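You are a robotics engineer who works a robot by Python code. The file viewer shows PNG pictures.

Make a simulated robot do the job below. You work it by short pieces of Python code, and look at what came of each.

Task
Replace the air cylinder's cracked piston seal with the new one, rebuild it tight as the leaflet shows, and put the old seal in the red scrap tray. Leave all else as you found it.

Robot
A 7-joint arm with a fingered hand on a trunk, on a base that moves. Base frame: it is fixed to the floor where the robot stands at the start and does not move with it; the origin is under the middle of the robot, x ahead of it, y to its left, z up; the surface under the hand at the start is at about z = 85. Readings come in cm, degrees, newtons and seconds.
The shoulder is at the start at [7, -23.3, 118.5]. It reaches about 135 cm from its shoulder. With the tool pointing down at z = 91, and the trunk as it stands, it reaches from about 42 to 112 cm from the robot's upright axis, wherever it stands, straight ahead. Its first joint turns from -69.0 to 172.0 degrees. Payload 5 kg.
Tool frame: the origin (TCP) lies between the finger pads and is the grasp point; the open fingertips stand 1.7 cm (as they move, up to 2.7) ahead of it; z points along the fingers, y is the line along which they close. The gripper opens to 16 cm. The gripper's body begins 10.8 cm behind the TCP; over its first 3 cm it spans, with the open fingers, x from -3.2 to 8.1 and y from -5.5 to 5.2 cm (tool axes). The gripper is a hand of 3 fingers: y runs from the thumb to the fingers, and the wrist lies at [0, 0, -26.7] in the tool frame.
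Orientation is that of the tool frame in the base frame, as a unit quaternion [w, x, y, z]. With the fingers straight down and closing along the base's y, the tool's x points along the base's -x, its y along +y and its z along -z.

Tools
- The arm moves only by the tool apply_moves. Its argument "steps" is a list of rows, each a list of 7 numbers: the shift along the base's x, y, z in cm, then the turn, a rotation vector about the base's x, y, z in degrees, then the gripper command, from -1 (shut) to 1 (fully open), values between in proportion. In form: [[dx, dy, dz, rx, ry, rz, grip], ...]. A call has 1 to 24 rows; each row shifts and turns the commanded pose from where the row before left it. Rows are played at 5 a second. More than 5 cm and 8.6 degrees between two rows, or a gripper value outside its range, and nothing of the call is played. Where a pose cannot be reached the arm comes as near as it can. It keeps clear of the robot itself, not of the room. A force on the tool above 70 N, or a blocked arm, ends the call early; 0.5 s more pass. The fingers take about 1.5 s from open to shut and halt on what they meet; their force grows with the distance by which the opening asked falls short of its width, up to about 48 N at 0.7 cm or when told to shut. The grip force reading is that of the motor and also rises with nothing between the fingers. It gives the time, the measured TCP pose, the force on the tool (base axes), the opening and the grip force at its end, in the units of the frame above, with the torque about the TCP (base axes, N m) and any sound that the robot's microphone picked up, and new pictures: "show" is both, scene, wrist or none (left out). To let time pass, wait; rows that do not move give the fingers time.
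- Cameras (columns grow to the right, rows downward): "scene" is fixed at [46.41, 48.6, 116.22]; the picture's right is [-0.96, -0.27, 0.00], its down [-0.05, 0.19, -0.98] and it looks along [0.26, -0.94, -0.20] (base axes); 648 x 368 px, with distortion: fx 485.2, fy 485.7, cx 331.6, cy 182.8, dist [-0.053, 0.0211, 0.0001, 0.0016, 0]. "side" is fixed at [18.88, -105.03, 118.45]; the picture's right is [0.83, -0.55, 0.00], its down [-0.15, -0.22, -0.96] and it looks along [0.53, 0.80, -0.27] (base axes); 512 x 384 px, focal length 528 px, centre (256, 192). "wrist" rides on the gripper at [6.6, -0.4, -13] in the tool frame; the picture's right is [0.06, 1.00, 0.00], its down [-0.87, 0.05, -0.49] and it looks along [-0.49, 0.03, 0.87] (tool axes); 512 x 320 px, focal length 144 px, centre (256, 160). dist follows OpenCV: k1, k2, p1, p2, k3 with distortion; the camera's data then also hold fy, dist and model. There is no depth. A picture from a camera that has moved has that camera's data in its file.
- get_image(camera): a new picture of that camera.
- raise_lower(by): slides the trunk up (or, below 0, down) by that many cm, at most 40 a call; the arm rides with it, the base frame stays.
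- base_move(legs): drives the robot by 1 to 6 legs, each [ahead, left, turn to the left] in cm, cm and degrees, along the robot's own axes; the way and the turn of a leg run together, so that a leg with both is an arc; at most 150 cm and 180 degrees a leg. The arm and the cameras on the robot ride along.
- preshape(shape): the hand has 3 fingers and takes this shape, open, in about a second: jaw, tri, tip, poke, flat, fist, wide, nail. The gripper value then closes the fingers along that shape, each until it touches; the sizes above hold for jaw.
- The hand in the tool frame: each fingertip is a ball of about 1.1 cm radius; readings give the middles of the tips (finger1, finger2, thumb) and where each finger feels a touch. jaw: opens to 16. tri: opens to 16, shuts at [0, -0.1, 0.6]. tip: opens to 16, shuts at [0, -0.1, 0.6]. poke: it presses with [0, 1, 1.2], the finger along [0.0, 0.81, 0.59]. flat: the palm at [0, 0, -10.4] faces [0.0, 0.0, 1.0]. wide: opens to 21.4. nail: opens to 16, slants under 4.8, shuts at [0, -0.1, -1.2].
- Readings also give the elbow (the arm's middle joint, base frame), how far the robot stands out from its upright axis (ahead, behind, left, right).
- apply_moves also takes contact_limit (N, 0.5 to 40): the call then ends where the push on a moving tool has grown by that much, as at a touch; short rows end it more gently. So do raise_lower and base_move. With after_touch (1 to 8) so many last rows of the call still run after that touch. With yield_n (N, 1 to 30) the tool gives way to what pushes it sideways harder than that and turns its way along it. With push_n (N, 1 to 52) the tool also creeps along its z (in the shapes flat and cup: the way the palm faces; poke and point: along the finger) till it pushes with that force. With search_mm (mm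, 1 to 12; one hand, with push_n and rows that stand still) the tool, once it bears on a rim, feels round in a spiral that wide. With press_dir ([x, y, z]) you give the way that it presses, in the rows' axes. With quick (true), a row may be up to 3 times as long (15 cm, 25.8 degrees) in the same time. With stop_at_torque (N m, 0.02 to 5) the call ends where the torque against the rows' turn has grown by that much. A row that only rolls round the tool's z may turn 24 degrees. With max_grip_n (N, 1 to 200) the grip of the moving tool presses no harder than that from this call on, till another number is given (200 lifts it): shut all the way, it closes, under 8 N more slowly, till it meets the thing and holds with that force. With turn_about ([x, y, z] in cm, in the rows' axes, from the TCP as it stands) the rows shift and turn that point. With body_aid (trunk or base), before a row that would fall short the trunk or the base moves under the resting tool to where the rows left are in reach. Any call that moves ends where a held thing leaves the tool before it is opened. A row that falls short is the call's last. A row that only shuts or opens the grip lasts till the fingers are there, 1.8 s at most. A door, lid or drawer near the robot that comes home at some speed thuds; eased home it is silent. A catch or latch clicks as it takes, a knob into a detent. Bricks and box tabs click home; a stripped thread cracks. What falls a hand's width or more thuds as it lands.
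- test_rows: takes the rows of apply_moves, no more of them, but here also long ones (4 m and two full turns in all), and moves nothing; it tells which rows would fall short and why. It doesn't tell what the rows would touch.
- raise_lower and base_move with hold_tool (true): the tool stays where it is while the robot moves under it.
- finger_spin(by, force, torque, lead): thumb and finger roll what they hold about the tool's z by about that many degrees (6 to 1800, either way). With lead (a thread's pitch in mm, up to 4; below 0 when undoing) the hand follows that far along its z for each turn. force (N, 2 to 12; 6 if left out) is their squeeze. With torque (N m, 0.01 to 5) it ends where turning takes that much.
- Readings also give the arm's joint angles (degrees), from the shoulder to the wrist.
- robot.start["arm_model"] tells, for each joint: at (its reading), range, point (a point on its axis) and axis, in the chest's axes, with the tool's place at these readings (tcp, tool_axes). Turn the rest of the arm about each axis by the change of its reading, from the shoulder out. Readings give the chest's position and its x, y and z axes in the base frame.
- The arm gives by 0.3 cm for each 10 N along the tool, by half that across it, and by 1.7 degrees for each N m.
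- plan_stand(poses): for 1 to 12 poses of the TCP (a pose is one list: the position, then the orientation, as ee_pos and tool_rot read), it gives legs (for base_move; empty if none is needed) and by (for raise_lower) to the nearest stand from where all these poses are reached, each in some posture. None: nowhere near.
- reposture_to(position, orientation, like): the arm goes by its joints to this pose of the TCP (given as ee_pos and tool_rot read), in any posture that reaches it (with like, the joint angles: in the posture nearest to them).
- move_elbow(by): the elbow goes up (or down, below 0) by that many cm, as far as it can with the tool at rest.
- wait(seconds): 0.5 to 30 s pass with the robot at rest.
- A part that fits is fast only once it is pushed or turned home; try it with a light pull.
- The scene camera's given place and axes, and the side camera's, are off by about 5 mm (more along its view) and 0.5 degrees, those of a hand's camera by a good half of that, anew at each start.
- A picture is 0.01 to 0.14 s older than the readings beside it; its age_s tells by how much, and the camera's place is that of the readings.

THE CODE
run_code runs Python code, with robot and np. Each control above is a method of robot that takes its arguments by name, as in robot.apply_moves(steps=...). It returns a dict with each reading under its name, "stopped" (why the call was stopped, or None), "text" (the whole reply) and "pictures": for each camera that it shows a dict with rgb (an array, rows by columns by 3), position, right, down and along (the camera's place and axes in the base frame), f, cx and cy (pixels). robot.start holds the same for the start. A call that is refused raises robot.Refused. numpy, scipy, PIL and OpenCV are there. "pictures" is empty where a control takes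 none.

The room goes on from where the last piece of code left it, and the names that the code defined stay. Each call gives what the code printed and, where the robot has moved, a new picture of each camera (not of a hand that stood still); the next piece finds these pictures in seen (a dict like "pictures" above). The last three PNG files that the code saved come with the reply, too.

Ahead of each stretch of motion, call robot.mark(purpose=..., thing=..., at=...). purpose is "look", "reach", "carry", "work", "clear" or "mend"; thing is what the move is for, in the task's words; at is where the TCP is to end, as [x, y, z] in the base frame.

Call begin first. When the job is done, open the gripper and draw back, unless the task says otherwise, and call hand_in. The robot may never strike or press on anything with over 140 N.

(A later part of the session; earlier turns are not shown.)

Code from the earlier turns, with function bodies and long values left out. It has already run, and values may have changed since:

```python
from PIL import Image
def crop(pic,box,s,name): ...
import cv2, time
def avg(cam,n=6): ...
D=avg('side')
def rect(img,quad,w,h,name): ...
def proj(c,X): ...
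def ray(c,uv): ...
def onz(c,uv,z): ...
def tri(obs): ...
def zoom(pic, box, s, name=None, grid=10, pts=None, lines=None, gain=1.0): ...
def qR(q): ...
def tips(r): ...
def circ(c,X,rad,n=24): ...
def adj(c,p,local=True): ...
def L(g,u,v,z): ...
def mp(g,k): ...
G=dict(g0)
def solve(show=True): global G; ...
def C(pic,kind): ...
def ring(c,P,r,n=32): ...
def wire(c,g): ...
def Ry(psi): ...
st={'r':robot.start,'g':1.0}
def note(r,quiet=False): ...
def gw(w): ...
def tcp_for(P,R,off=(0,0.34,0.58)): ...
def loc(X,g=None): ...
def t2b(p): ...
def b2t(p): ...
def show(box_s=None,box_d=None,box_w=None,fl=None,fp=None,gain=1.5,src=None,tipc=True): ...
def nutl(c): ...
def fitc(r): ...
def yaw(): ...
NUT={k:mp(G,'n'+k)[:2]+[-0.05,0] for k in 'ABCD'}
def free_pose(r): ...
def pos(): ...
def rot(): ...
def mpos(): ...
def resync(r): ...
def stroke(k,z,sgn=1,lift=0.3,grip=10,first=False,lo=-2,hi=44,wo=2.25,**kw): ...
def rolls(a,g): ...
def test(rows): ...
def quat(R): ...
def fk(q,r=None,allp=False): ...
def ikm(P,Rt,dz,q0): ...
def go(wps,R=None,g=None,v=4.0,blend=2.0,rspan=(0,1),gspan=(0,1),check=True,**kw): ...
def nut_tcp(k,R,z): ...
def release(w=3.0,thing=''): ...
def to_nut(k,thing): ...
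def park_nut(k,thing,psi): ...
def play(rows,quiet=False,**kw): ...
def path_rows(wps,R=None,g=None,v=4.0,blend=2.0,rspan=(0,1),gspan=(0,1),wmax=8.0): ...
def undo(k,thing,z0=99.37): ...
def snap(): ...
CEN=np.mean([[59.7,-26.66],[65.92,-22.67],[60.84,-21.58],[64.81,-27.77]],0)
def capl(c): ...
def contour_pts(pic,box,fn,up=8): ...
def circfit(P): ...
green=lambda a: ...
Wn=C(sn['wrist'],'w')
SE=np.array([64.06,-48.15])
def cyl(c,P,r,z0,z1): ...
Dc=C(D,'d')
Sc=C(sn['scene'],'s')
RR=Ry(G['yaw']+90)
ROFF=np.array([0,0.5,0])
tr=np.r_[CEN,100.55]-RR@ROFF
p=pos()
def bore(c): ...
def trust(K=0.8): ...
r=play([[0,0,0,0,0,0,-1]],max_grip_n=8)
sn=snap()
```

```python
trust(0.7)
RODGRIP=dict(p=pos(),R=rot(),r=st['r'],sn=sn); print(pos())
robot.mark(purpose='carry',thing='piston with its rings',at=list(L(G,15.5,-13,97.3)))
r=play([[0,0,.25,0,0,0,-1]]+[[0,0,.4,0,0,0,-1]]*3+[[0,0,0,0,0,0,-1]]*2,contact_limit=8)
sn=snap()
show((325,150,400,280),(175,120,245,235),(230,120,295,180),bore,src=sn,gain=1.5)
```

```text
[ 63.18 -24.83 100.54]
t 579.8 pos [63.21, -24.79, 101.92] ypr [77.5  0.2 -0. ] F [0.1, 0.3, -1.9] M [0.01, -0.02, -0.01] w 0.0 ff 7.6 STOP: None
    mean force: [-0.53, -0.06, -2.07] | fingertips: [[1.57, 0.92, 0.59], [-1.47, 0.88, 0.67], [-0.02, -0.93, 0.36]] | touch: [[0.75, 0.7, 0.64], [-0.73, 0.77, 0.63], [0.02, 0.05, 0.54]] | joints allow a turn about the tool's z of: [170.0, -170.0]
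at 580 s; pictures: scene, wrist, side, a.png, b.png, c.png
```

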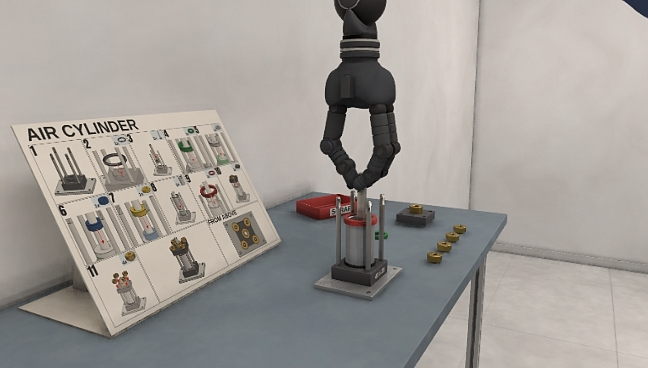

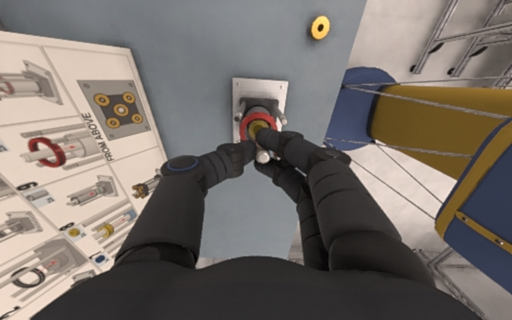

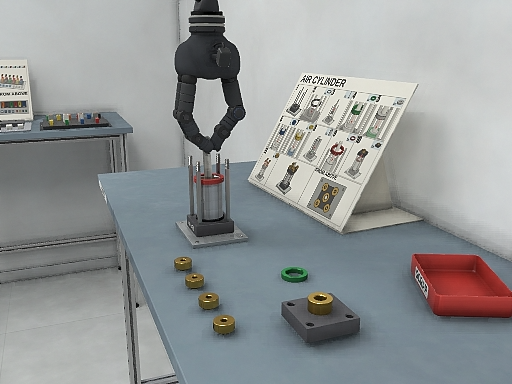

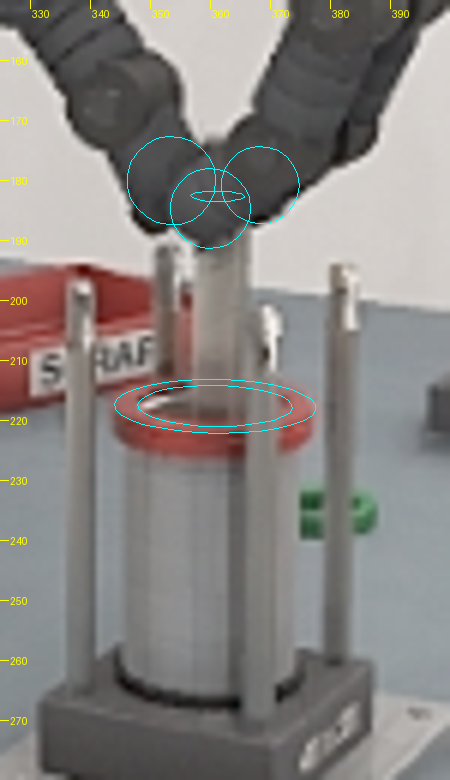

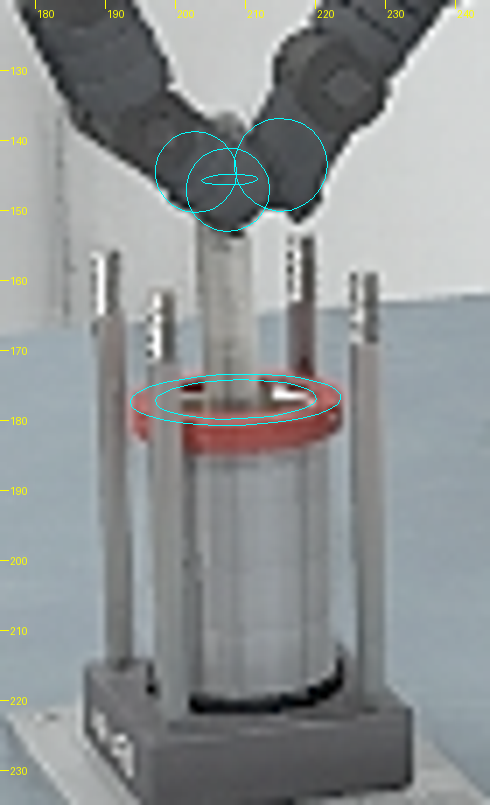

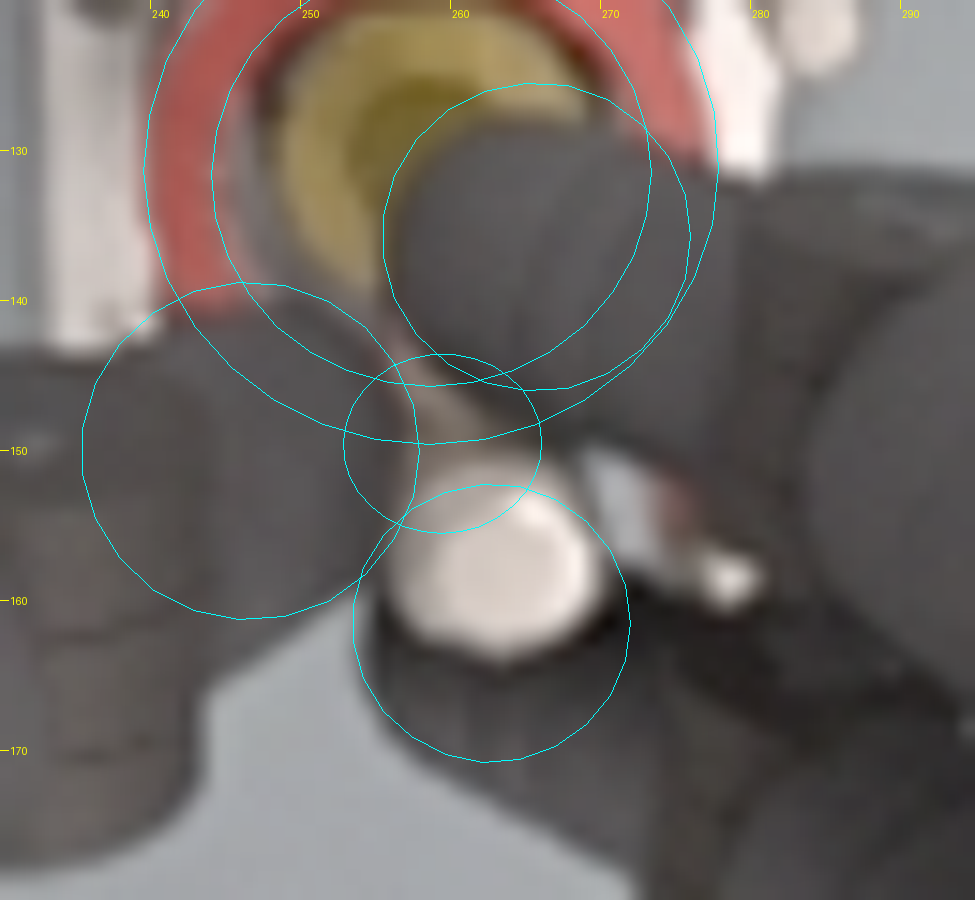

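```python
sn0=sn
r=note(robot.wait(seconds=3))
sn=snap()
a=zoom(sn0['wrist'],(235,120,290,175),12,gain=1.5); b=zoom(sn['wrist'],(235,120,290,175),12,gain=1.5)
def hcat(ims,name):
    o=Image.new('RGB',(sum(i.width for i in ims),max(i.height for i in ims))); x=0
    for i in ims: o.paste(i,(x,0)); x+=i.width
    o.save(name)
hcat([a,b],'c.png')
hcat([zoom(s_['side'],(190,125,228,185),14,gain=1.5) for s_ in (RODGRIP['sn'],sn0,sn)],'b.png')
```

```text
t 582.8 pos [63.21, -24.77, 101.92] ypr [77.5  0.2 -0. ] F [-0.5, 0.1, -1.5] M [-0.01, 0.01, -0.02] w 0.0 ff 8.1 STOP: None
    mean force: [-0.17, 0.09, -1.94] | fingertips: [[1.57, 0.92, 0.59], [-1.47, 0.88, 0.67], [-0.02, -0.93, 0.36]] | touch: [[0.69, 0.73, 0.52], [-0.71, 0.76, 0.63], [-0.01, 0.02, 0.52]]
at 583 s; pictures: scene, wrist, side, c.png, b.png
```

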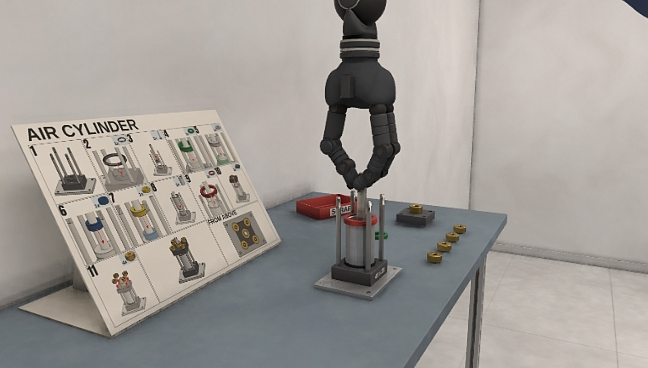

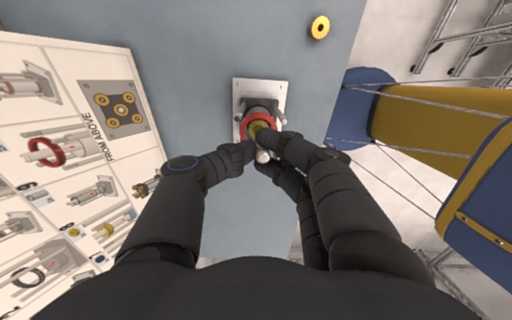

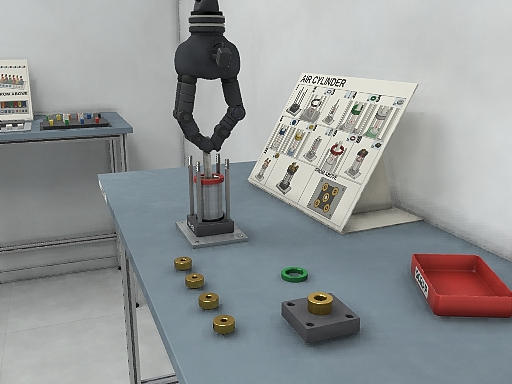

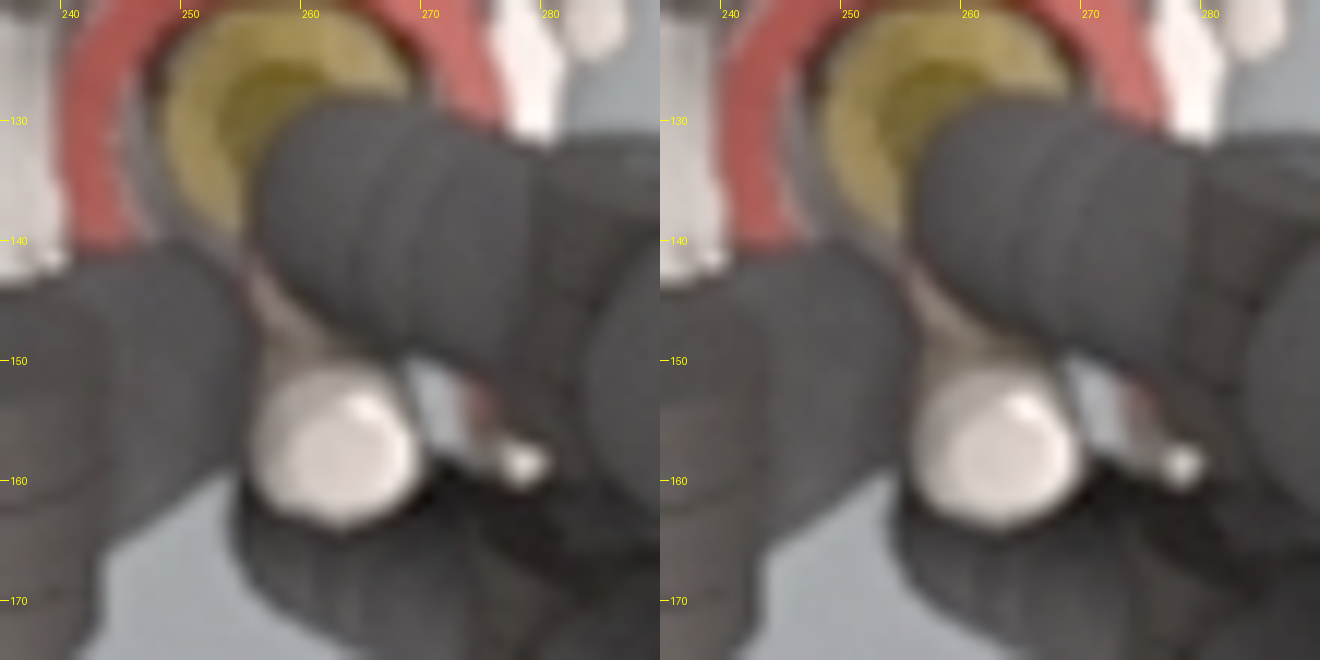

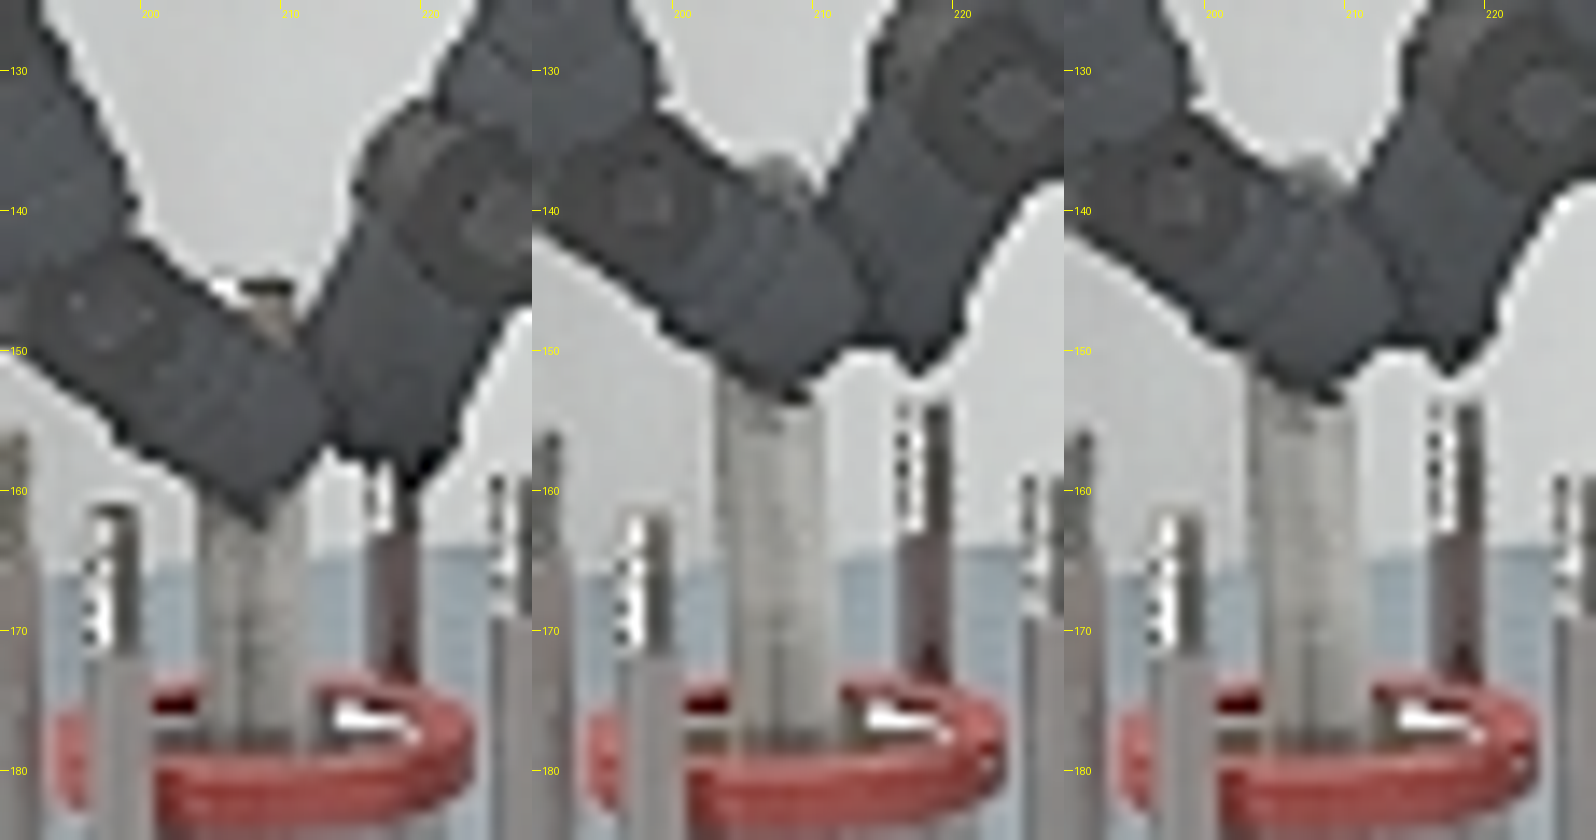

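```python
r=go([pos()+[0,0,4.0]],v=0.5,contact_limit=2.5)
sn=snap()
show((325,130,400,280),(175,100,245,235),(230,105,295,180),bore,src=sn,gain=1.5,tipc=False)
```

```text
t 585.3 pos [63.14, -24.8, 106.04] ypr [77.5  0.2 -0. ] F [-0.7, -1.0, 0.5] M [0.03, 0.02, 0.01] w 0.0 ff 8.0 STOP: None
    fingertips: [[1.5, 0.42, 0.41], [-1.48, 0.43, 0.38], [-0.02, -0.42, 0.22]] | joints allow a turn about the tool's z of: [170.0, -170.0]
at 585 s; pictures: scene, wrist, side, a.png, b.png, c.png
```

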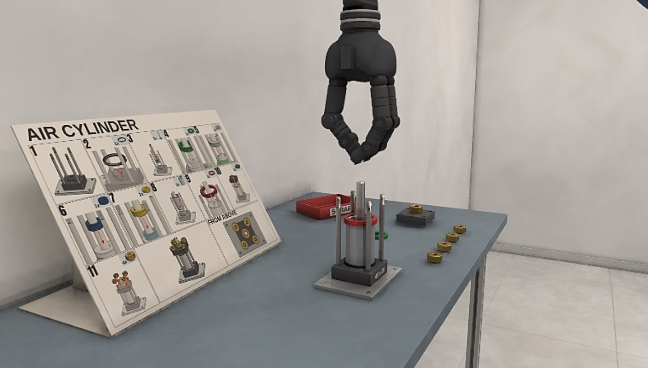

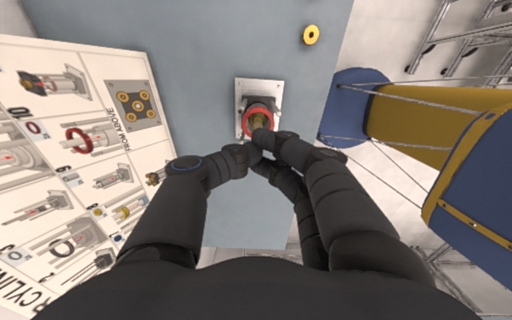

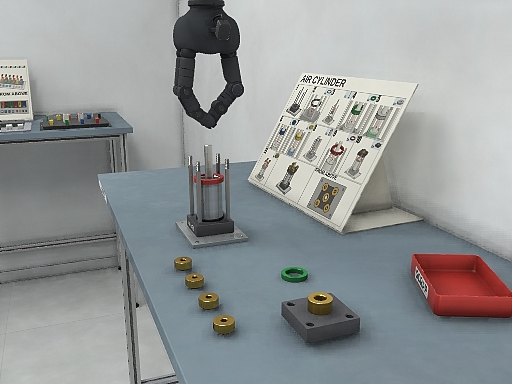

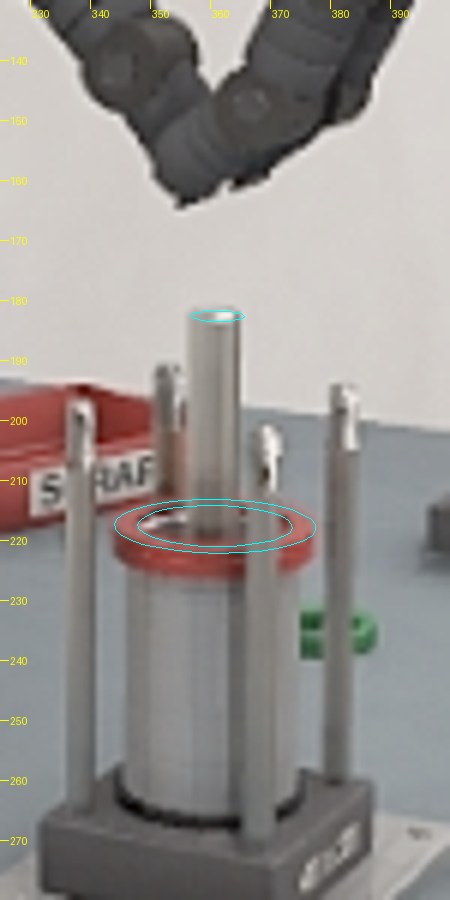

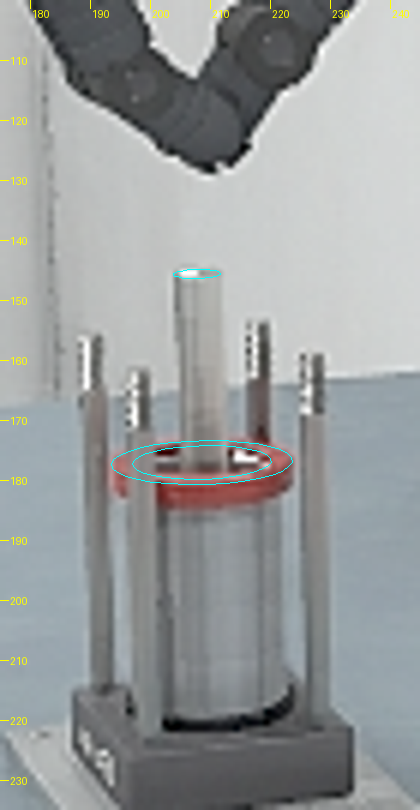

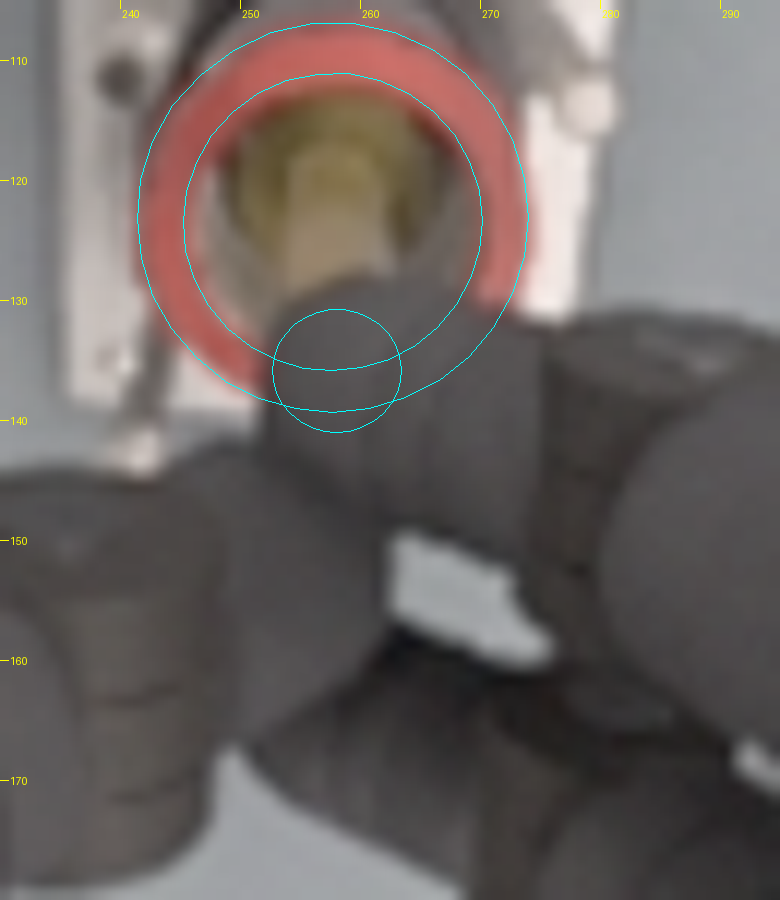

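```python
def hand_pts(w):
    out=[]; yf=w/2+1.08; yt=-(w/2+1.15)
    for x in (1.5,-1.5):
        a=np.array([x,yf,.6]); b=a+[0,1.75,-1.45]
        out+=[(a+(b-a)*t,1.0) for t in np.linspace(0,1,6)]+[(a+[dx,.1,1.05],.22) for dx in (-.3,0,.3)]+[(b+[dx,0,0],1.0) for dx in (-.3,.3)]
    a=np.array([0,yt,.5]); b=a+[0,-1.0,-2.2]
    out+=[(a+(b-a)*t,1.17) for t in np.linspace(0,1,6)]+[(a+[dx,-.6,1.15],.22) for dx in (-.3,0,.3)]
    return out
def tie_clear(P,R,w):
    m=9
    for p,r_ in hand_pts(w):
        X=P+R@p
        for k in 'ABCD':
            dxy=max(0,np.linalg.norm(X[:2]-NUT[k])-.4); dz=max(0,X[2]-99.15); m=min(m,np.hypot(dxy,dz)-r_)
    return m
ROFF=np.array([0.8,0.04,0])
for dps in (-30,-20,-10,0,10,20,30):
    R=Ry(G['yaw']+90+dps); print(dps,[round(tie_clear(np.r_[CEN,z]-R@ROFF,R,w),2) for z in (100.4,100.6) for w in (2.2,0.4)])
```

```text
-30 [np.float64(0.63), np.float64(1.11), np.float64(0.75), np.float64(1.24)]
-20 [np.float64(0.2), np.float64(0.72), np.float64(0.33), np.float64(0.87)]
-10 [np.float64(-0.17), np.float64(0.41), np.float64(-0.01), np.float64(0.55)]
0 [np.float64(-0.33), np.float64(0.16), np.float64(-0.22), np.float64(0.33)]
10 [np.float64(-0.27), np.float64(-0.01), np.float64(-0.17), np.float64(0.14)]
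20 [np.float64(0.01), np.float64(-0.04), np.float64(0.03), np.float64(0.11)]
30 [np.float64(-0.01), np.float64(0.12), np.float64(0.07), np.float64(0.25)]
at 585 s; pictures: none, as the robot has not moved
```

```python
trust(0.7)
RR=Ry(G['yaw']+60); tr=np.r_[CEN,100.4]-RR@ROFF
robot.mark(purpose='mend',thing='piston rod',at=list(tr))
r=go([tr+[0,0,3.1]],RR,gw(2.3),v=1.5,gspan=(0,.3))
trust(0.5)
r=go([tr],RR,v=0.8,contact_limit=3)
print(pos(),tr,'rod in tool',qR(r['tool_rot']).T@(np.r_[CEN,100]-mpos()))
r=play([[0,0,0,0,0,0,gw(0.25)]],max_grip_n=15)
sn=snap()
show((335,150,390,205),(185,120,235,170),(230,120,295,180),bore,src=sn,gain=1.5)
```

```text
t 586.7 pos [63.32, -24.08, 103.59] ypr [47.5  0.1  0.4] F [-0.5, 0.0, 0.4] M [-0.02, -0.03, 0.03] w 2.36 ff 0.0 STOP: None
    fingertips: [[1.49, 2.25, 0.73], [-1.53, 2.23, 0.59], [0.05, -2.41, 0.52]] | joints allow a turn about the tool's z of: [140.0, -200.0]
t 588.6 pos [63.34, -24.03, 100.41] ypr [47.8  0.1  0.4] F [0.4, 0.2, -0.5] M [-0.01, -0.01, -0.01] w 2.36 ff 0.1 STOP: None
    fingertips: [[1.49, 2.25, 0.73], [-1.53, 2.23, 0.59], [0.05, -2.41, 0.52]] | joints allow a turn about the tool's z of: [140.0, -200.0]
[ 63.37 -24.08 100.4 ] [ 63.39 -24.11 100.4 ] rod in tool [ 0.82 -0.05  0.41]
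t 589.9 pos [63.34, -24.02, 100.41] ypr [47.8  0.1  0.4] F [-0.5, 0.0, 0.2] M [-0.01, 0.02, 0.04] w 0.4 ff 14.7 STOP: None
    mean force: [-0.05, 0.01, 0.1] | fingertips: [[1.5, 1.22, 0.74], [-1.47, 0.7, 0.55], [0.02, -1.64, 0.42]] | touch: [[1.19, 0.45, 0.65], -, [0.51, -0.69, 0.46]] | joints allow a turn about the tool's z of: [140.0, -200.0]
at 590 s; pictures: scene, wrist, side, a.png, b.png, c.png
```

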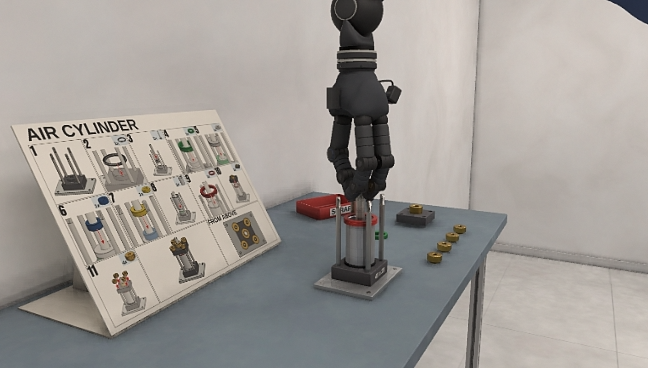

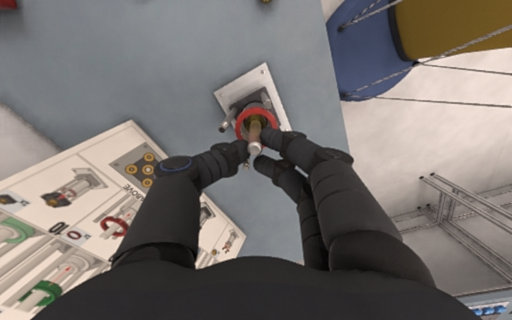

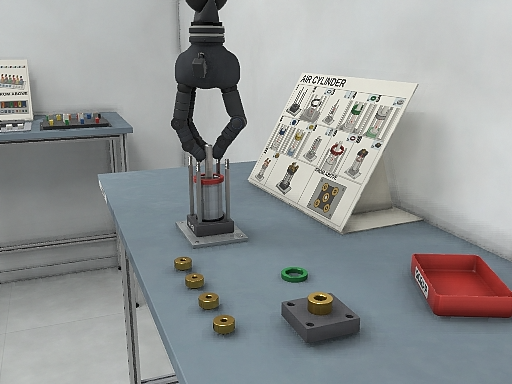

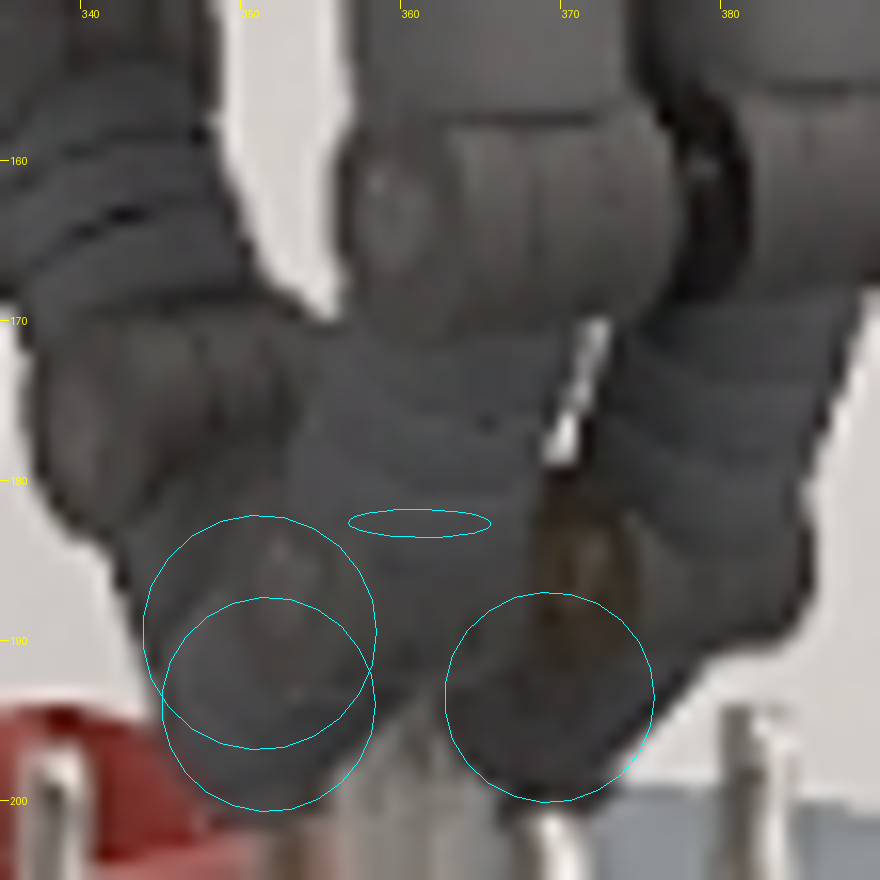

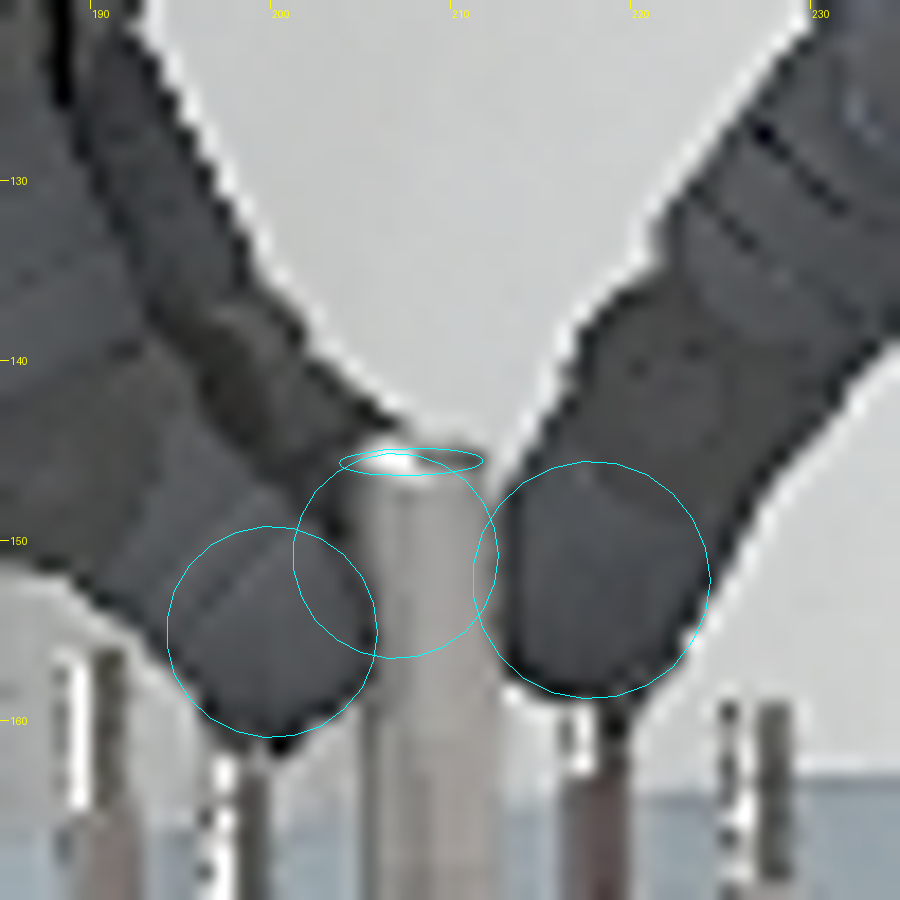

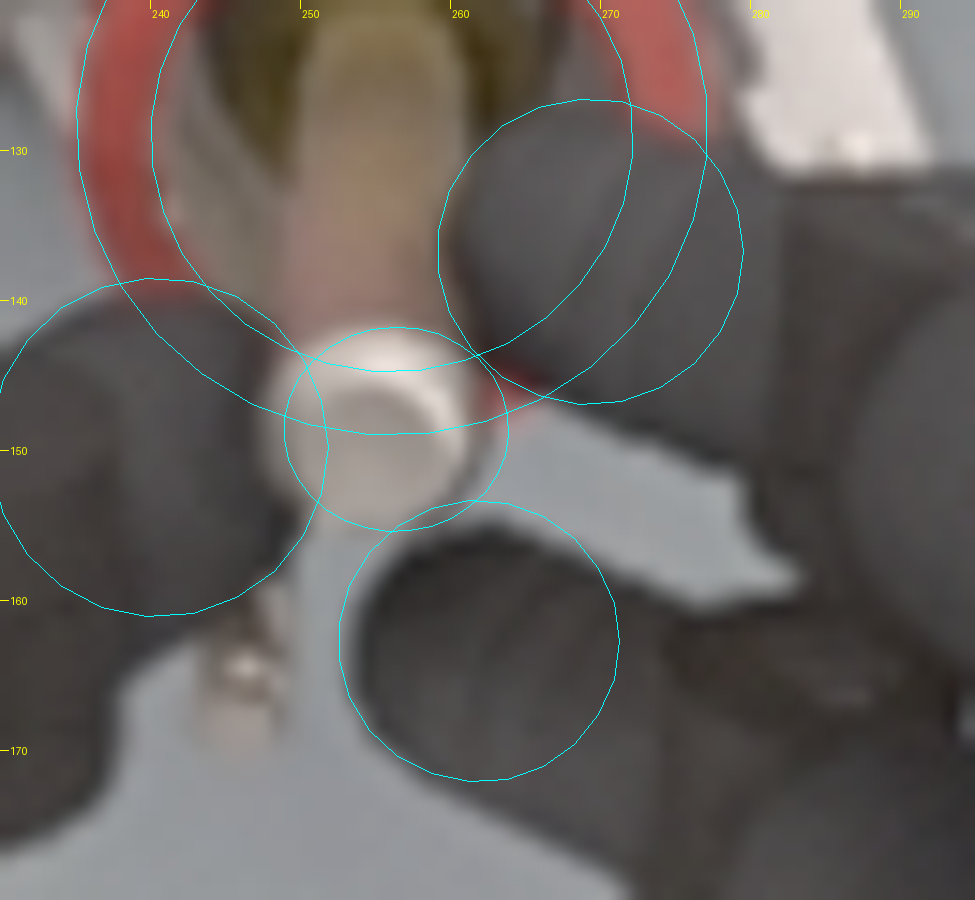

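```python
trust(0.7)
RODGRIP=dict(p=pos(),R=rot(),r=st['r'],sn=sn); print(pos())
robot.mark(purpose='carry',thing='piston with its rings',at=list(L(G,15.5,-13,97.3)))
g=st['g']; dy=rot()@np.array([0,0.04,0])
r=play([list(dy+[0,0,.3])+[0,0,0,g]]*3+[[0,0,.4,0,0,0,g]]*2,contact_limit=8)
sn1=snap()
if r.get('touch') and r['force'][2]<-1:
    r=go([pos()+[0,0,2.3]],v=0.5,contact_limit=2.5)
sn=snap()
hcat([zoom(s_['wrist'],(235,115,285,175),10,gain=1.5) for s_ in (RODGRIP['sn'],sn1,sn)],'c.png')
hcat([zoom(s_['side'],(185,105,235,225),8,gain=1.5) for s_ in (RODGRIP['sn'],sn1,sn)],'b.png')
```

```text
[ 63.35 -24.03 100.41]
t 591.3 pos [63.45, -24.02, 102.11] ypr [47.6 -0.1 -0.2] F [-0.7, -0.3, -1.9] M [0.02, 0.05, -0.01] w 0.28 ff 15.0 STOP: None
    fingertips: [[1.54, 1.24, 0.68], [-1.55, 0.17, 0.15], [0.08, -1.38, 0.44]] | touch: [[1.15, 0.6, 0.72], -, [0.36, -0.63, 0.49]] | joints allow a turn about the tool's z of: [140.0, -200.0]
t 592.9 pos [63.27, -24.0, 104.24] ypr [47.8 -0.2 -0.2] F [-0.3, -0.8, -2.8] M [0.04, 0.03, 0.01] w 0.28 ff 14.6 STOP: None
    fingertips: [[1.54, 1.24, 0.68], [-1.55, 0.17, 0.15], [0.08, -1.38, 0.44]] | touch: [[1.14, 0.64, 0.69], -, [0.39, -0.63, 0.38]] | joints allow a turn about the tool's z of: [140.0, -200.0]
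at 593 s; pictures: scene, wrist, side, c.png, b.png
```

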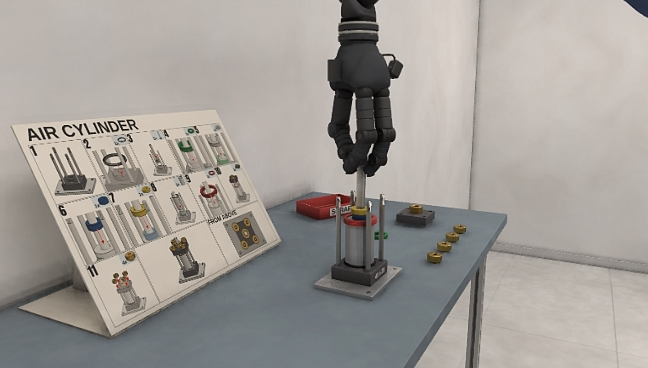

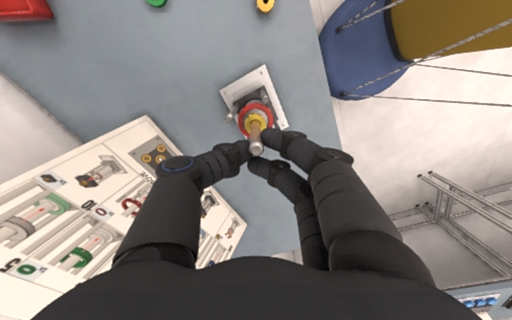

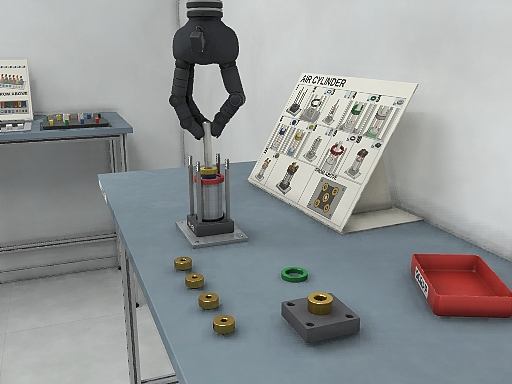

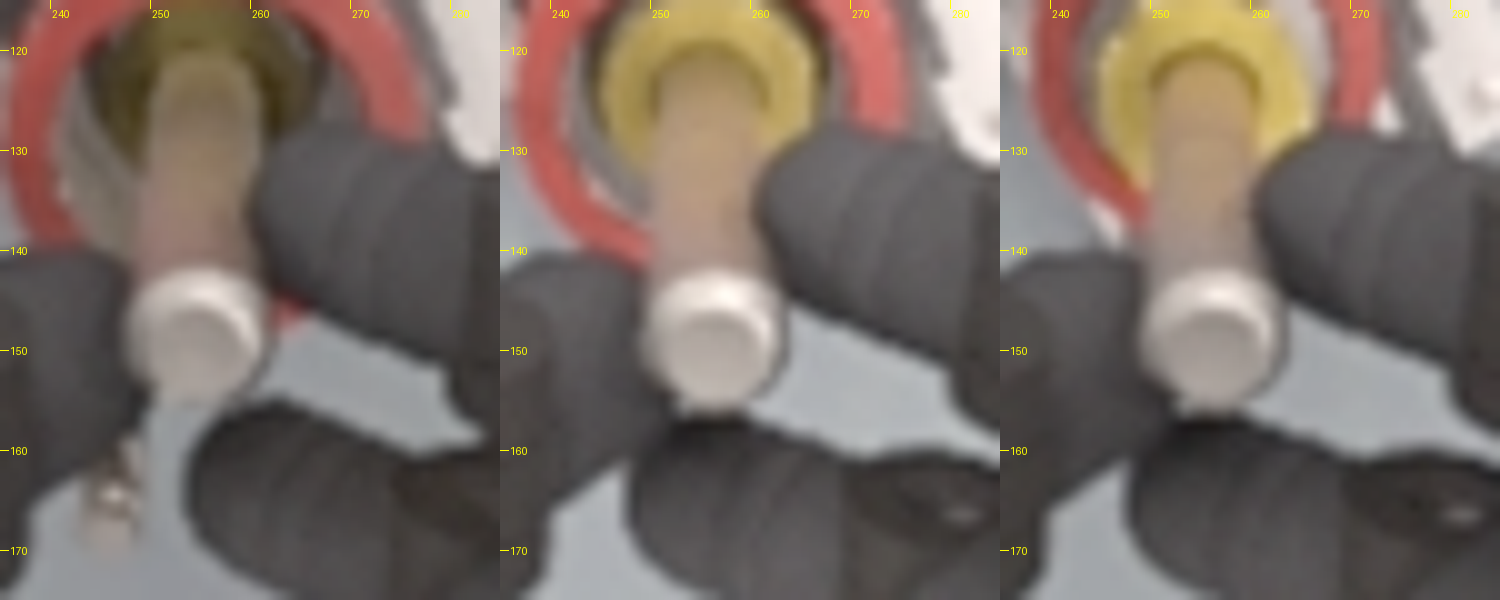

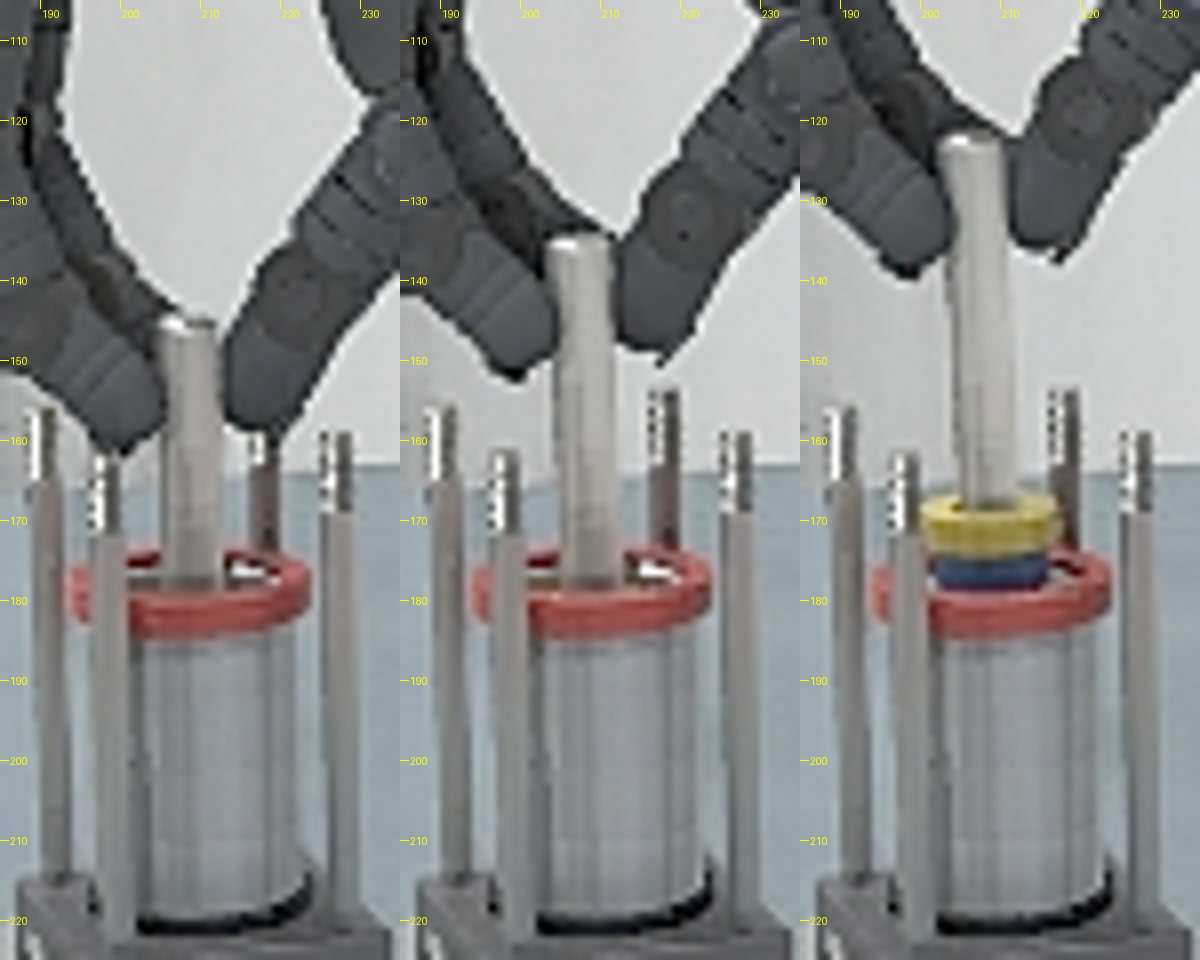

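```python
r=go([pos()+[0,0,2.0]],v=0.45,contact_limit=2.5)
sn=snap()
show((330,170,392,240),(180,140,240,200),(230,95,285,160),bore,src=sn,gain=1.5,tipc=False)
```

```text
t 594.6 pos [63.52, -24.08, 106.41] ypr [47.5 -0.1 -0. ] F [-0.5, -0.2, -1.8] M [0.03, -0.01, -0.01] w 0.3 ff 15.1 STOP: None
    fingertips: [[1.49, 1.01, 0.58], [-1.55, 0.17, 0.15], [-0.01, -1.13, 0.44]] | touch: [[1.26, 0.51, 0.64], -, [0.41, -0.62, 0.4]] | joints allow a turn about the tool's z of: [140.0, -200.0]
at 595 s; pictures: scene, wrist, side, a.png, b.png, c.png
```

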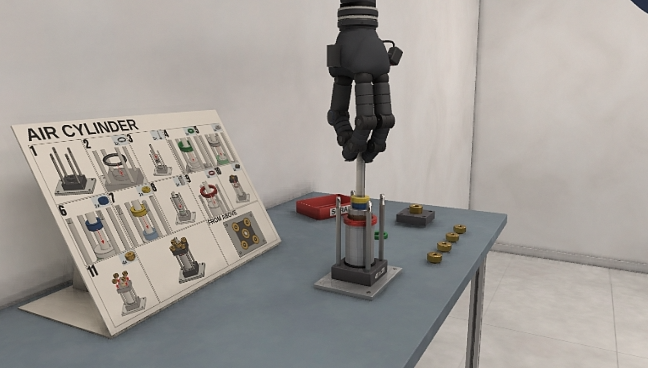

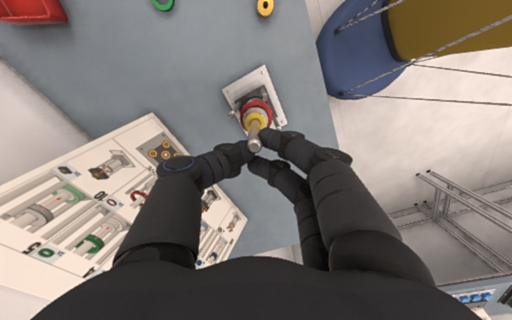

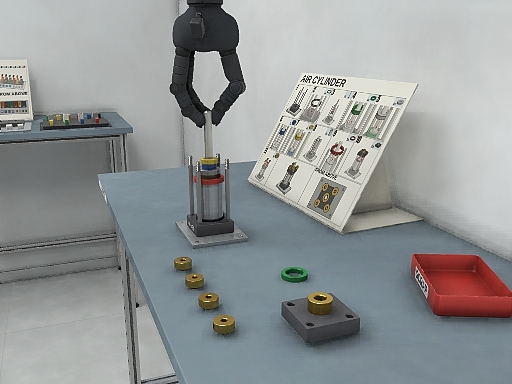

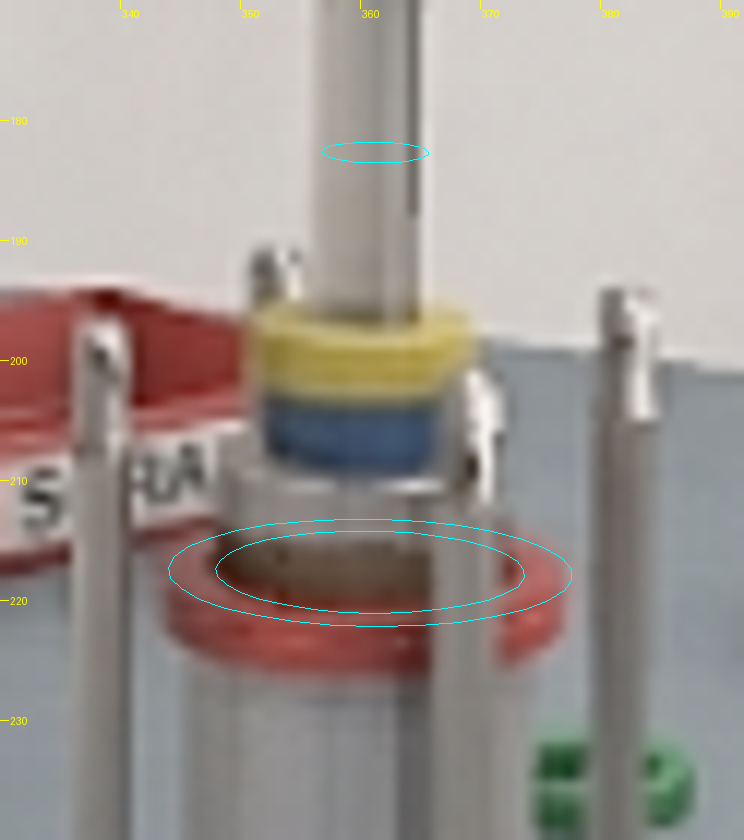

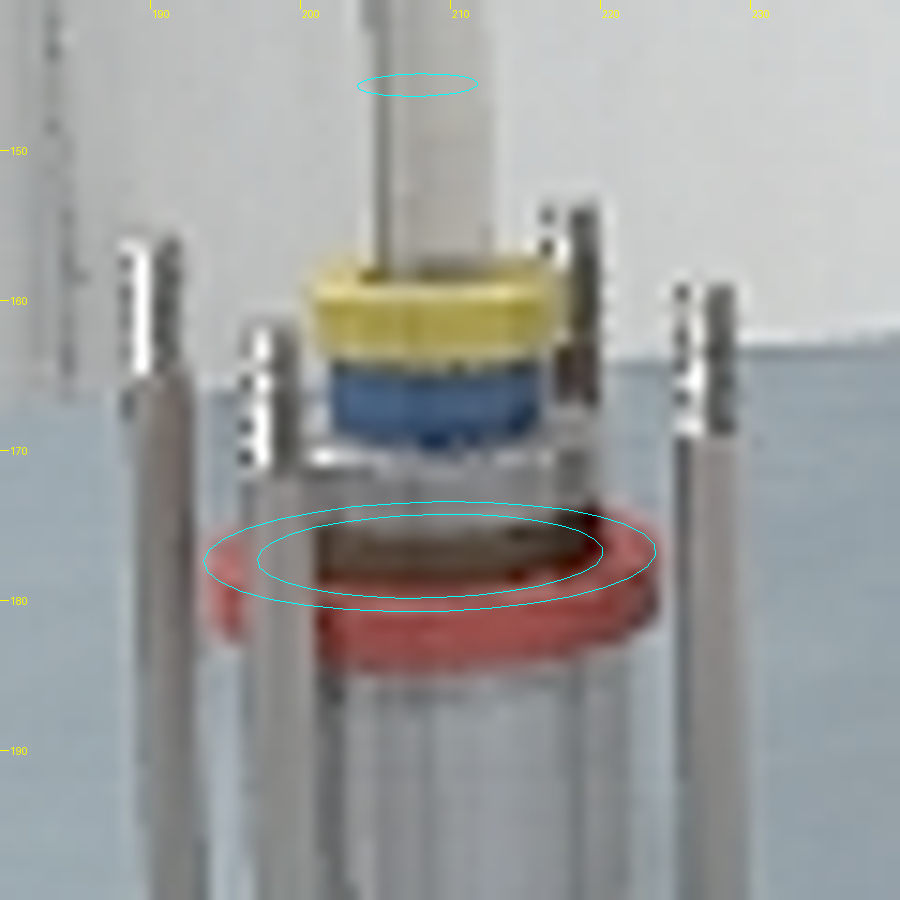

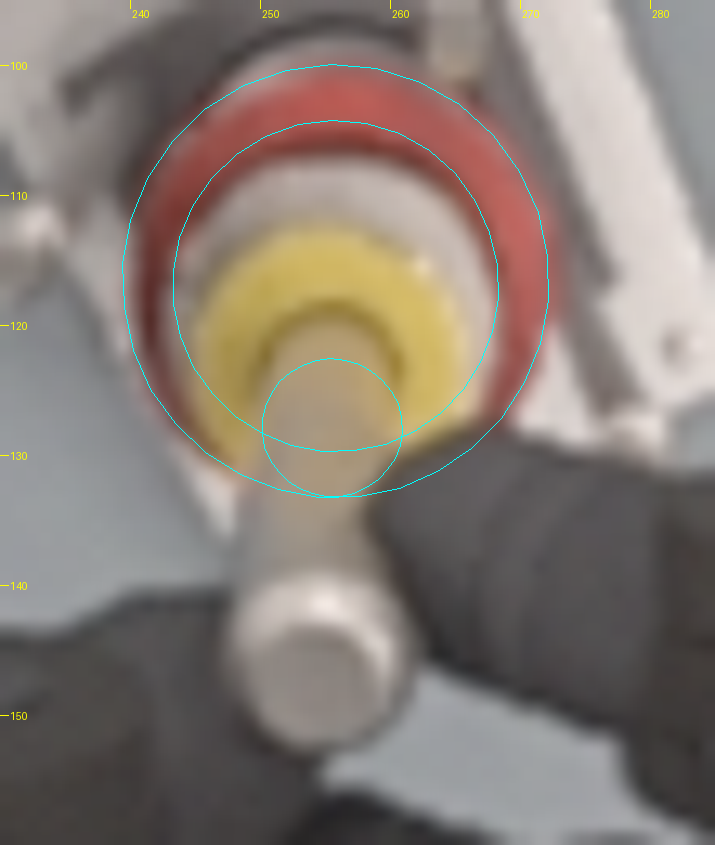

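```python
sn1=sn; g=st['g']
r=play([[-0.04,0,.25,0,0,0,g]]*3+[[0,0,0,0,0,0,g]]*2,contact_limit=2.5,max_grip_n=11)
sn=snap()
hcat([zoom(s_['wrist'],(232,95,282,175),10,gain=1.5) for s_ in (sn1,sn)],'c.png')
hcat([zoom(s_['side'],(185,95,235,200),9,gain=1.5,lines=bore(C(s_['side'],'d'))) for s_ in (sn1,sn)],'b.png')
hcat([zoom(s_['scene'],(335,135,385,235),9,gain=1.5,lines=bore(C(s_['scene'],'s'))) for s_ in (sn1,sn)],'a.png')
```

```text
t 595.9 pos [63.23, -23.95, 107.17] ypr [47.8 -0.1 -0.2] F [0.1, -0.5, -1.1] M [0.0, 0.04, 0.0] w 0.02 ff 11.1 STOP: None
    mean force: [-0.72, -0.13, -2.09] | fingertips: [[1.51, 1.0, 0.75], [-1.47, 0.21, 0.36], [-0.01, -1.32, 0.42]] | touch: [[1.27, 0.48, 0.68], -, [0.45, -0.66, 0.38]] | joints allow a turn about the tool's z of: [140.0, -200.0]
at 596 s; pictures: scene, wrist, side, c.png, b.png, a.png
```

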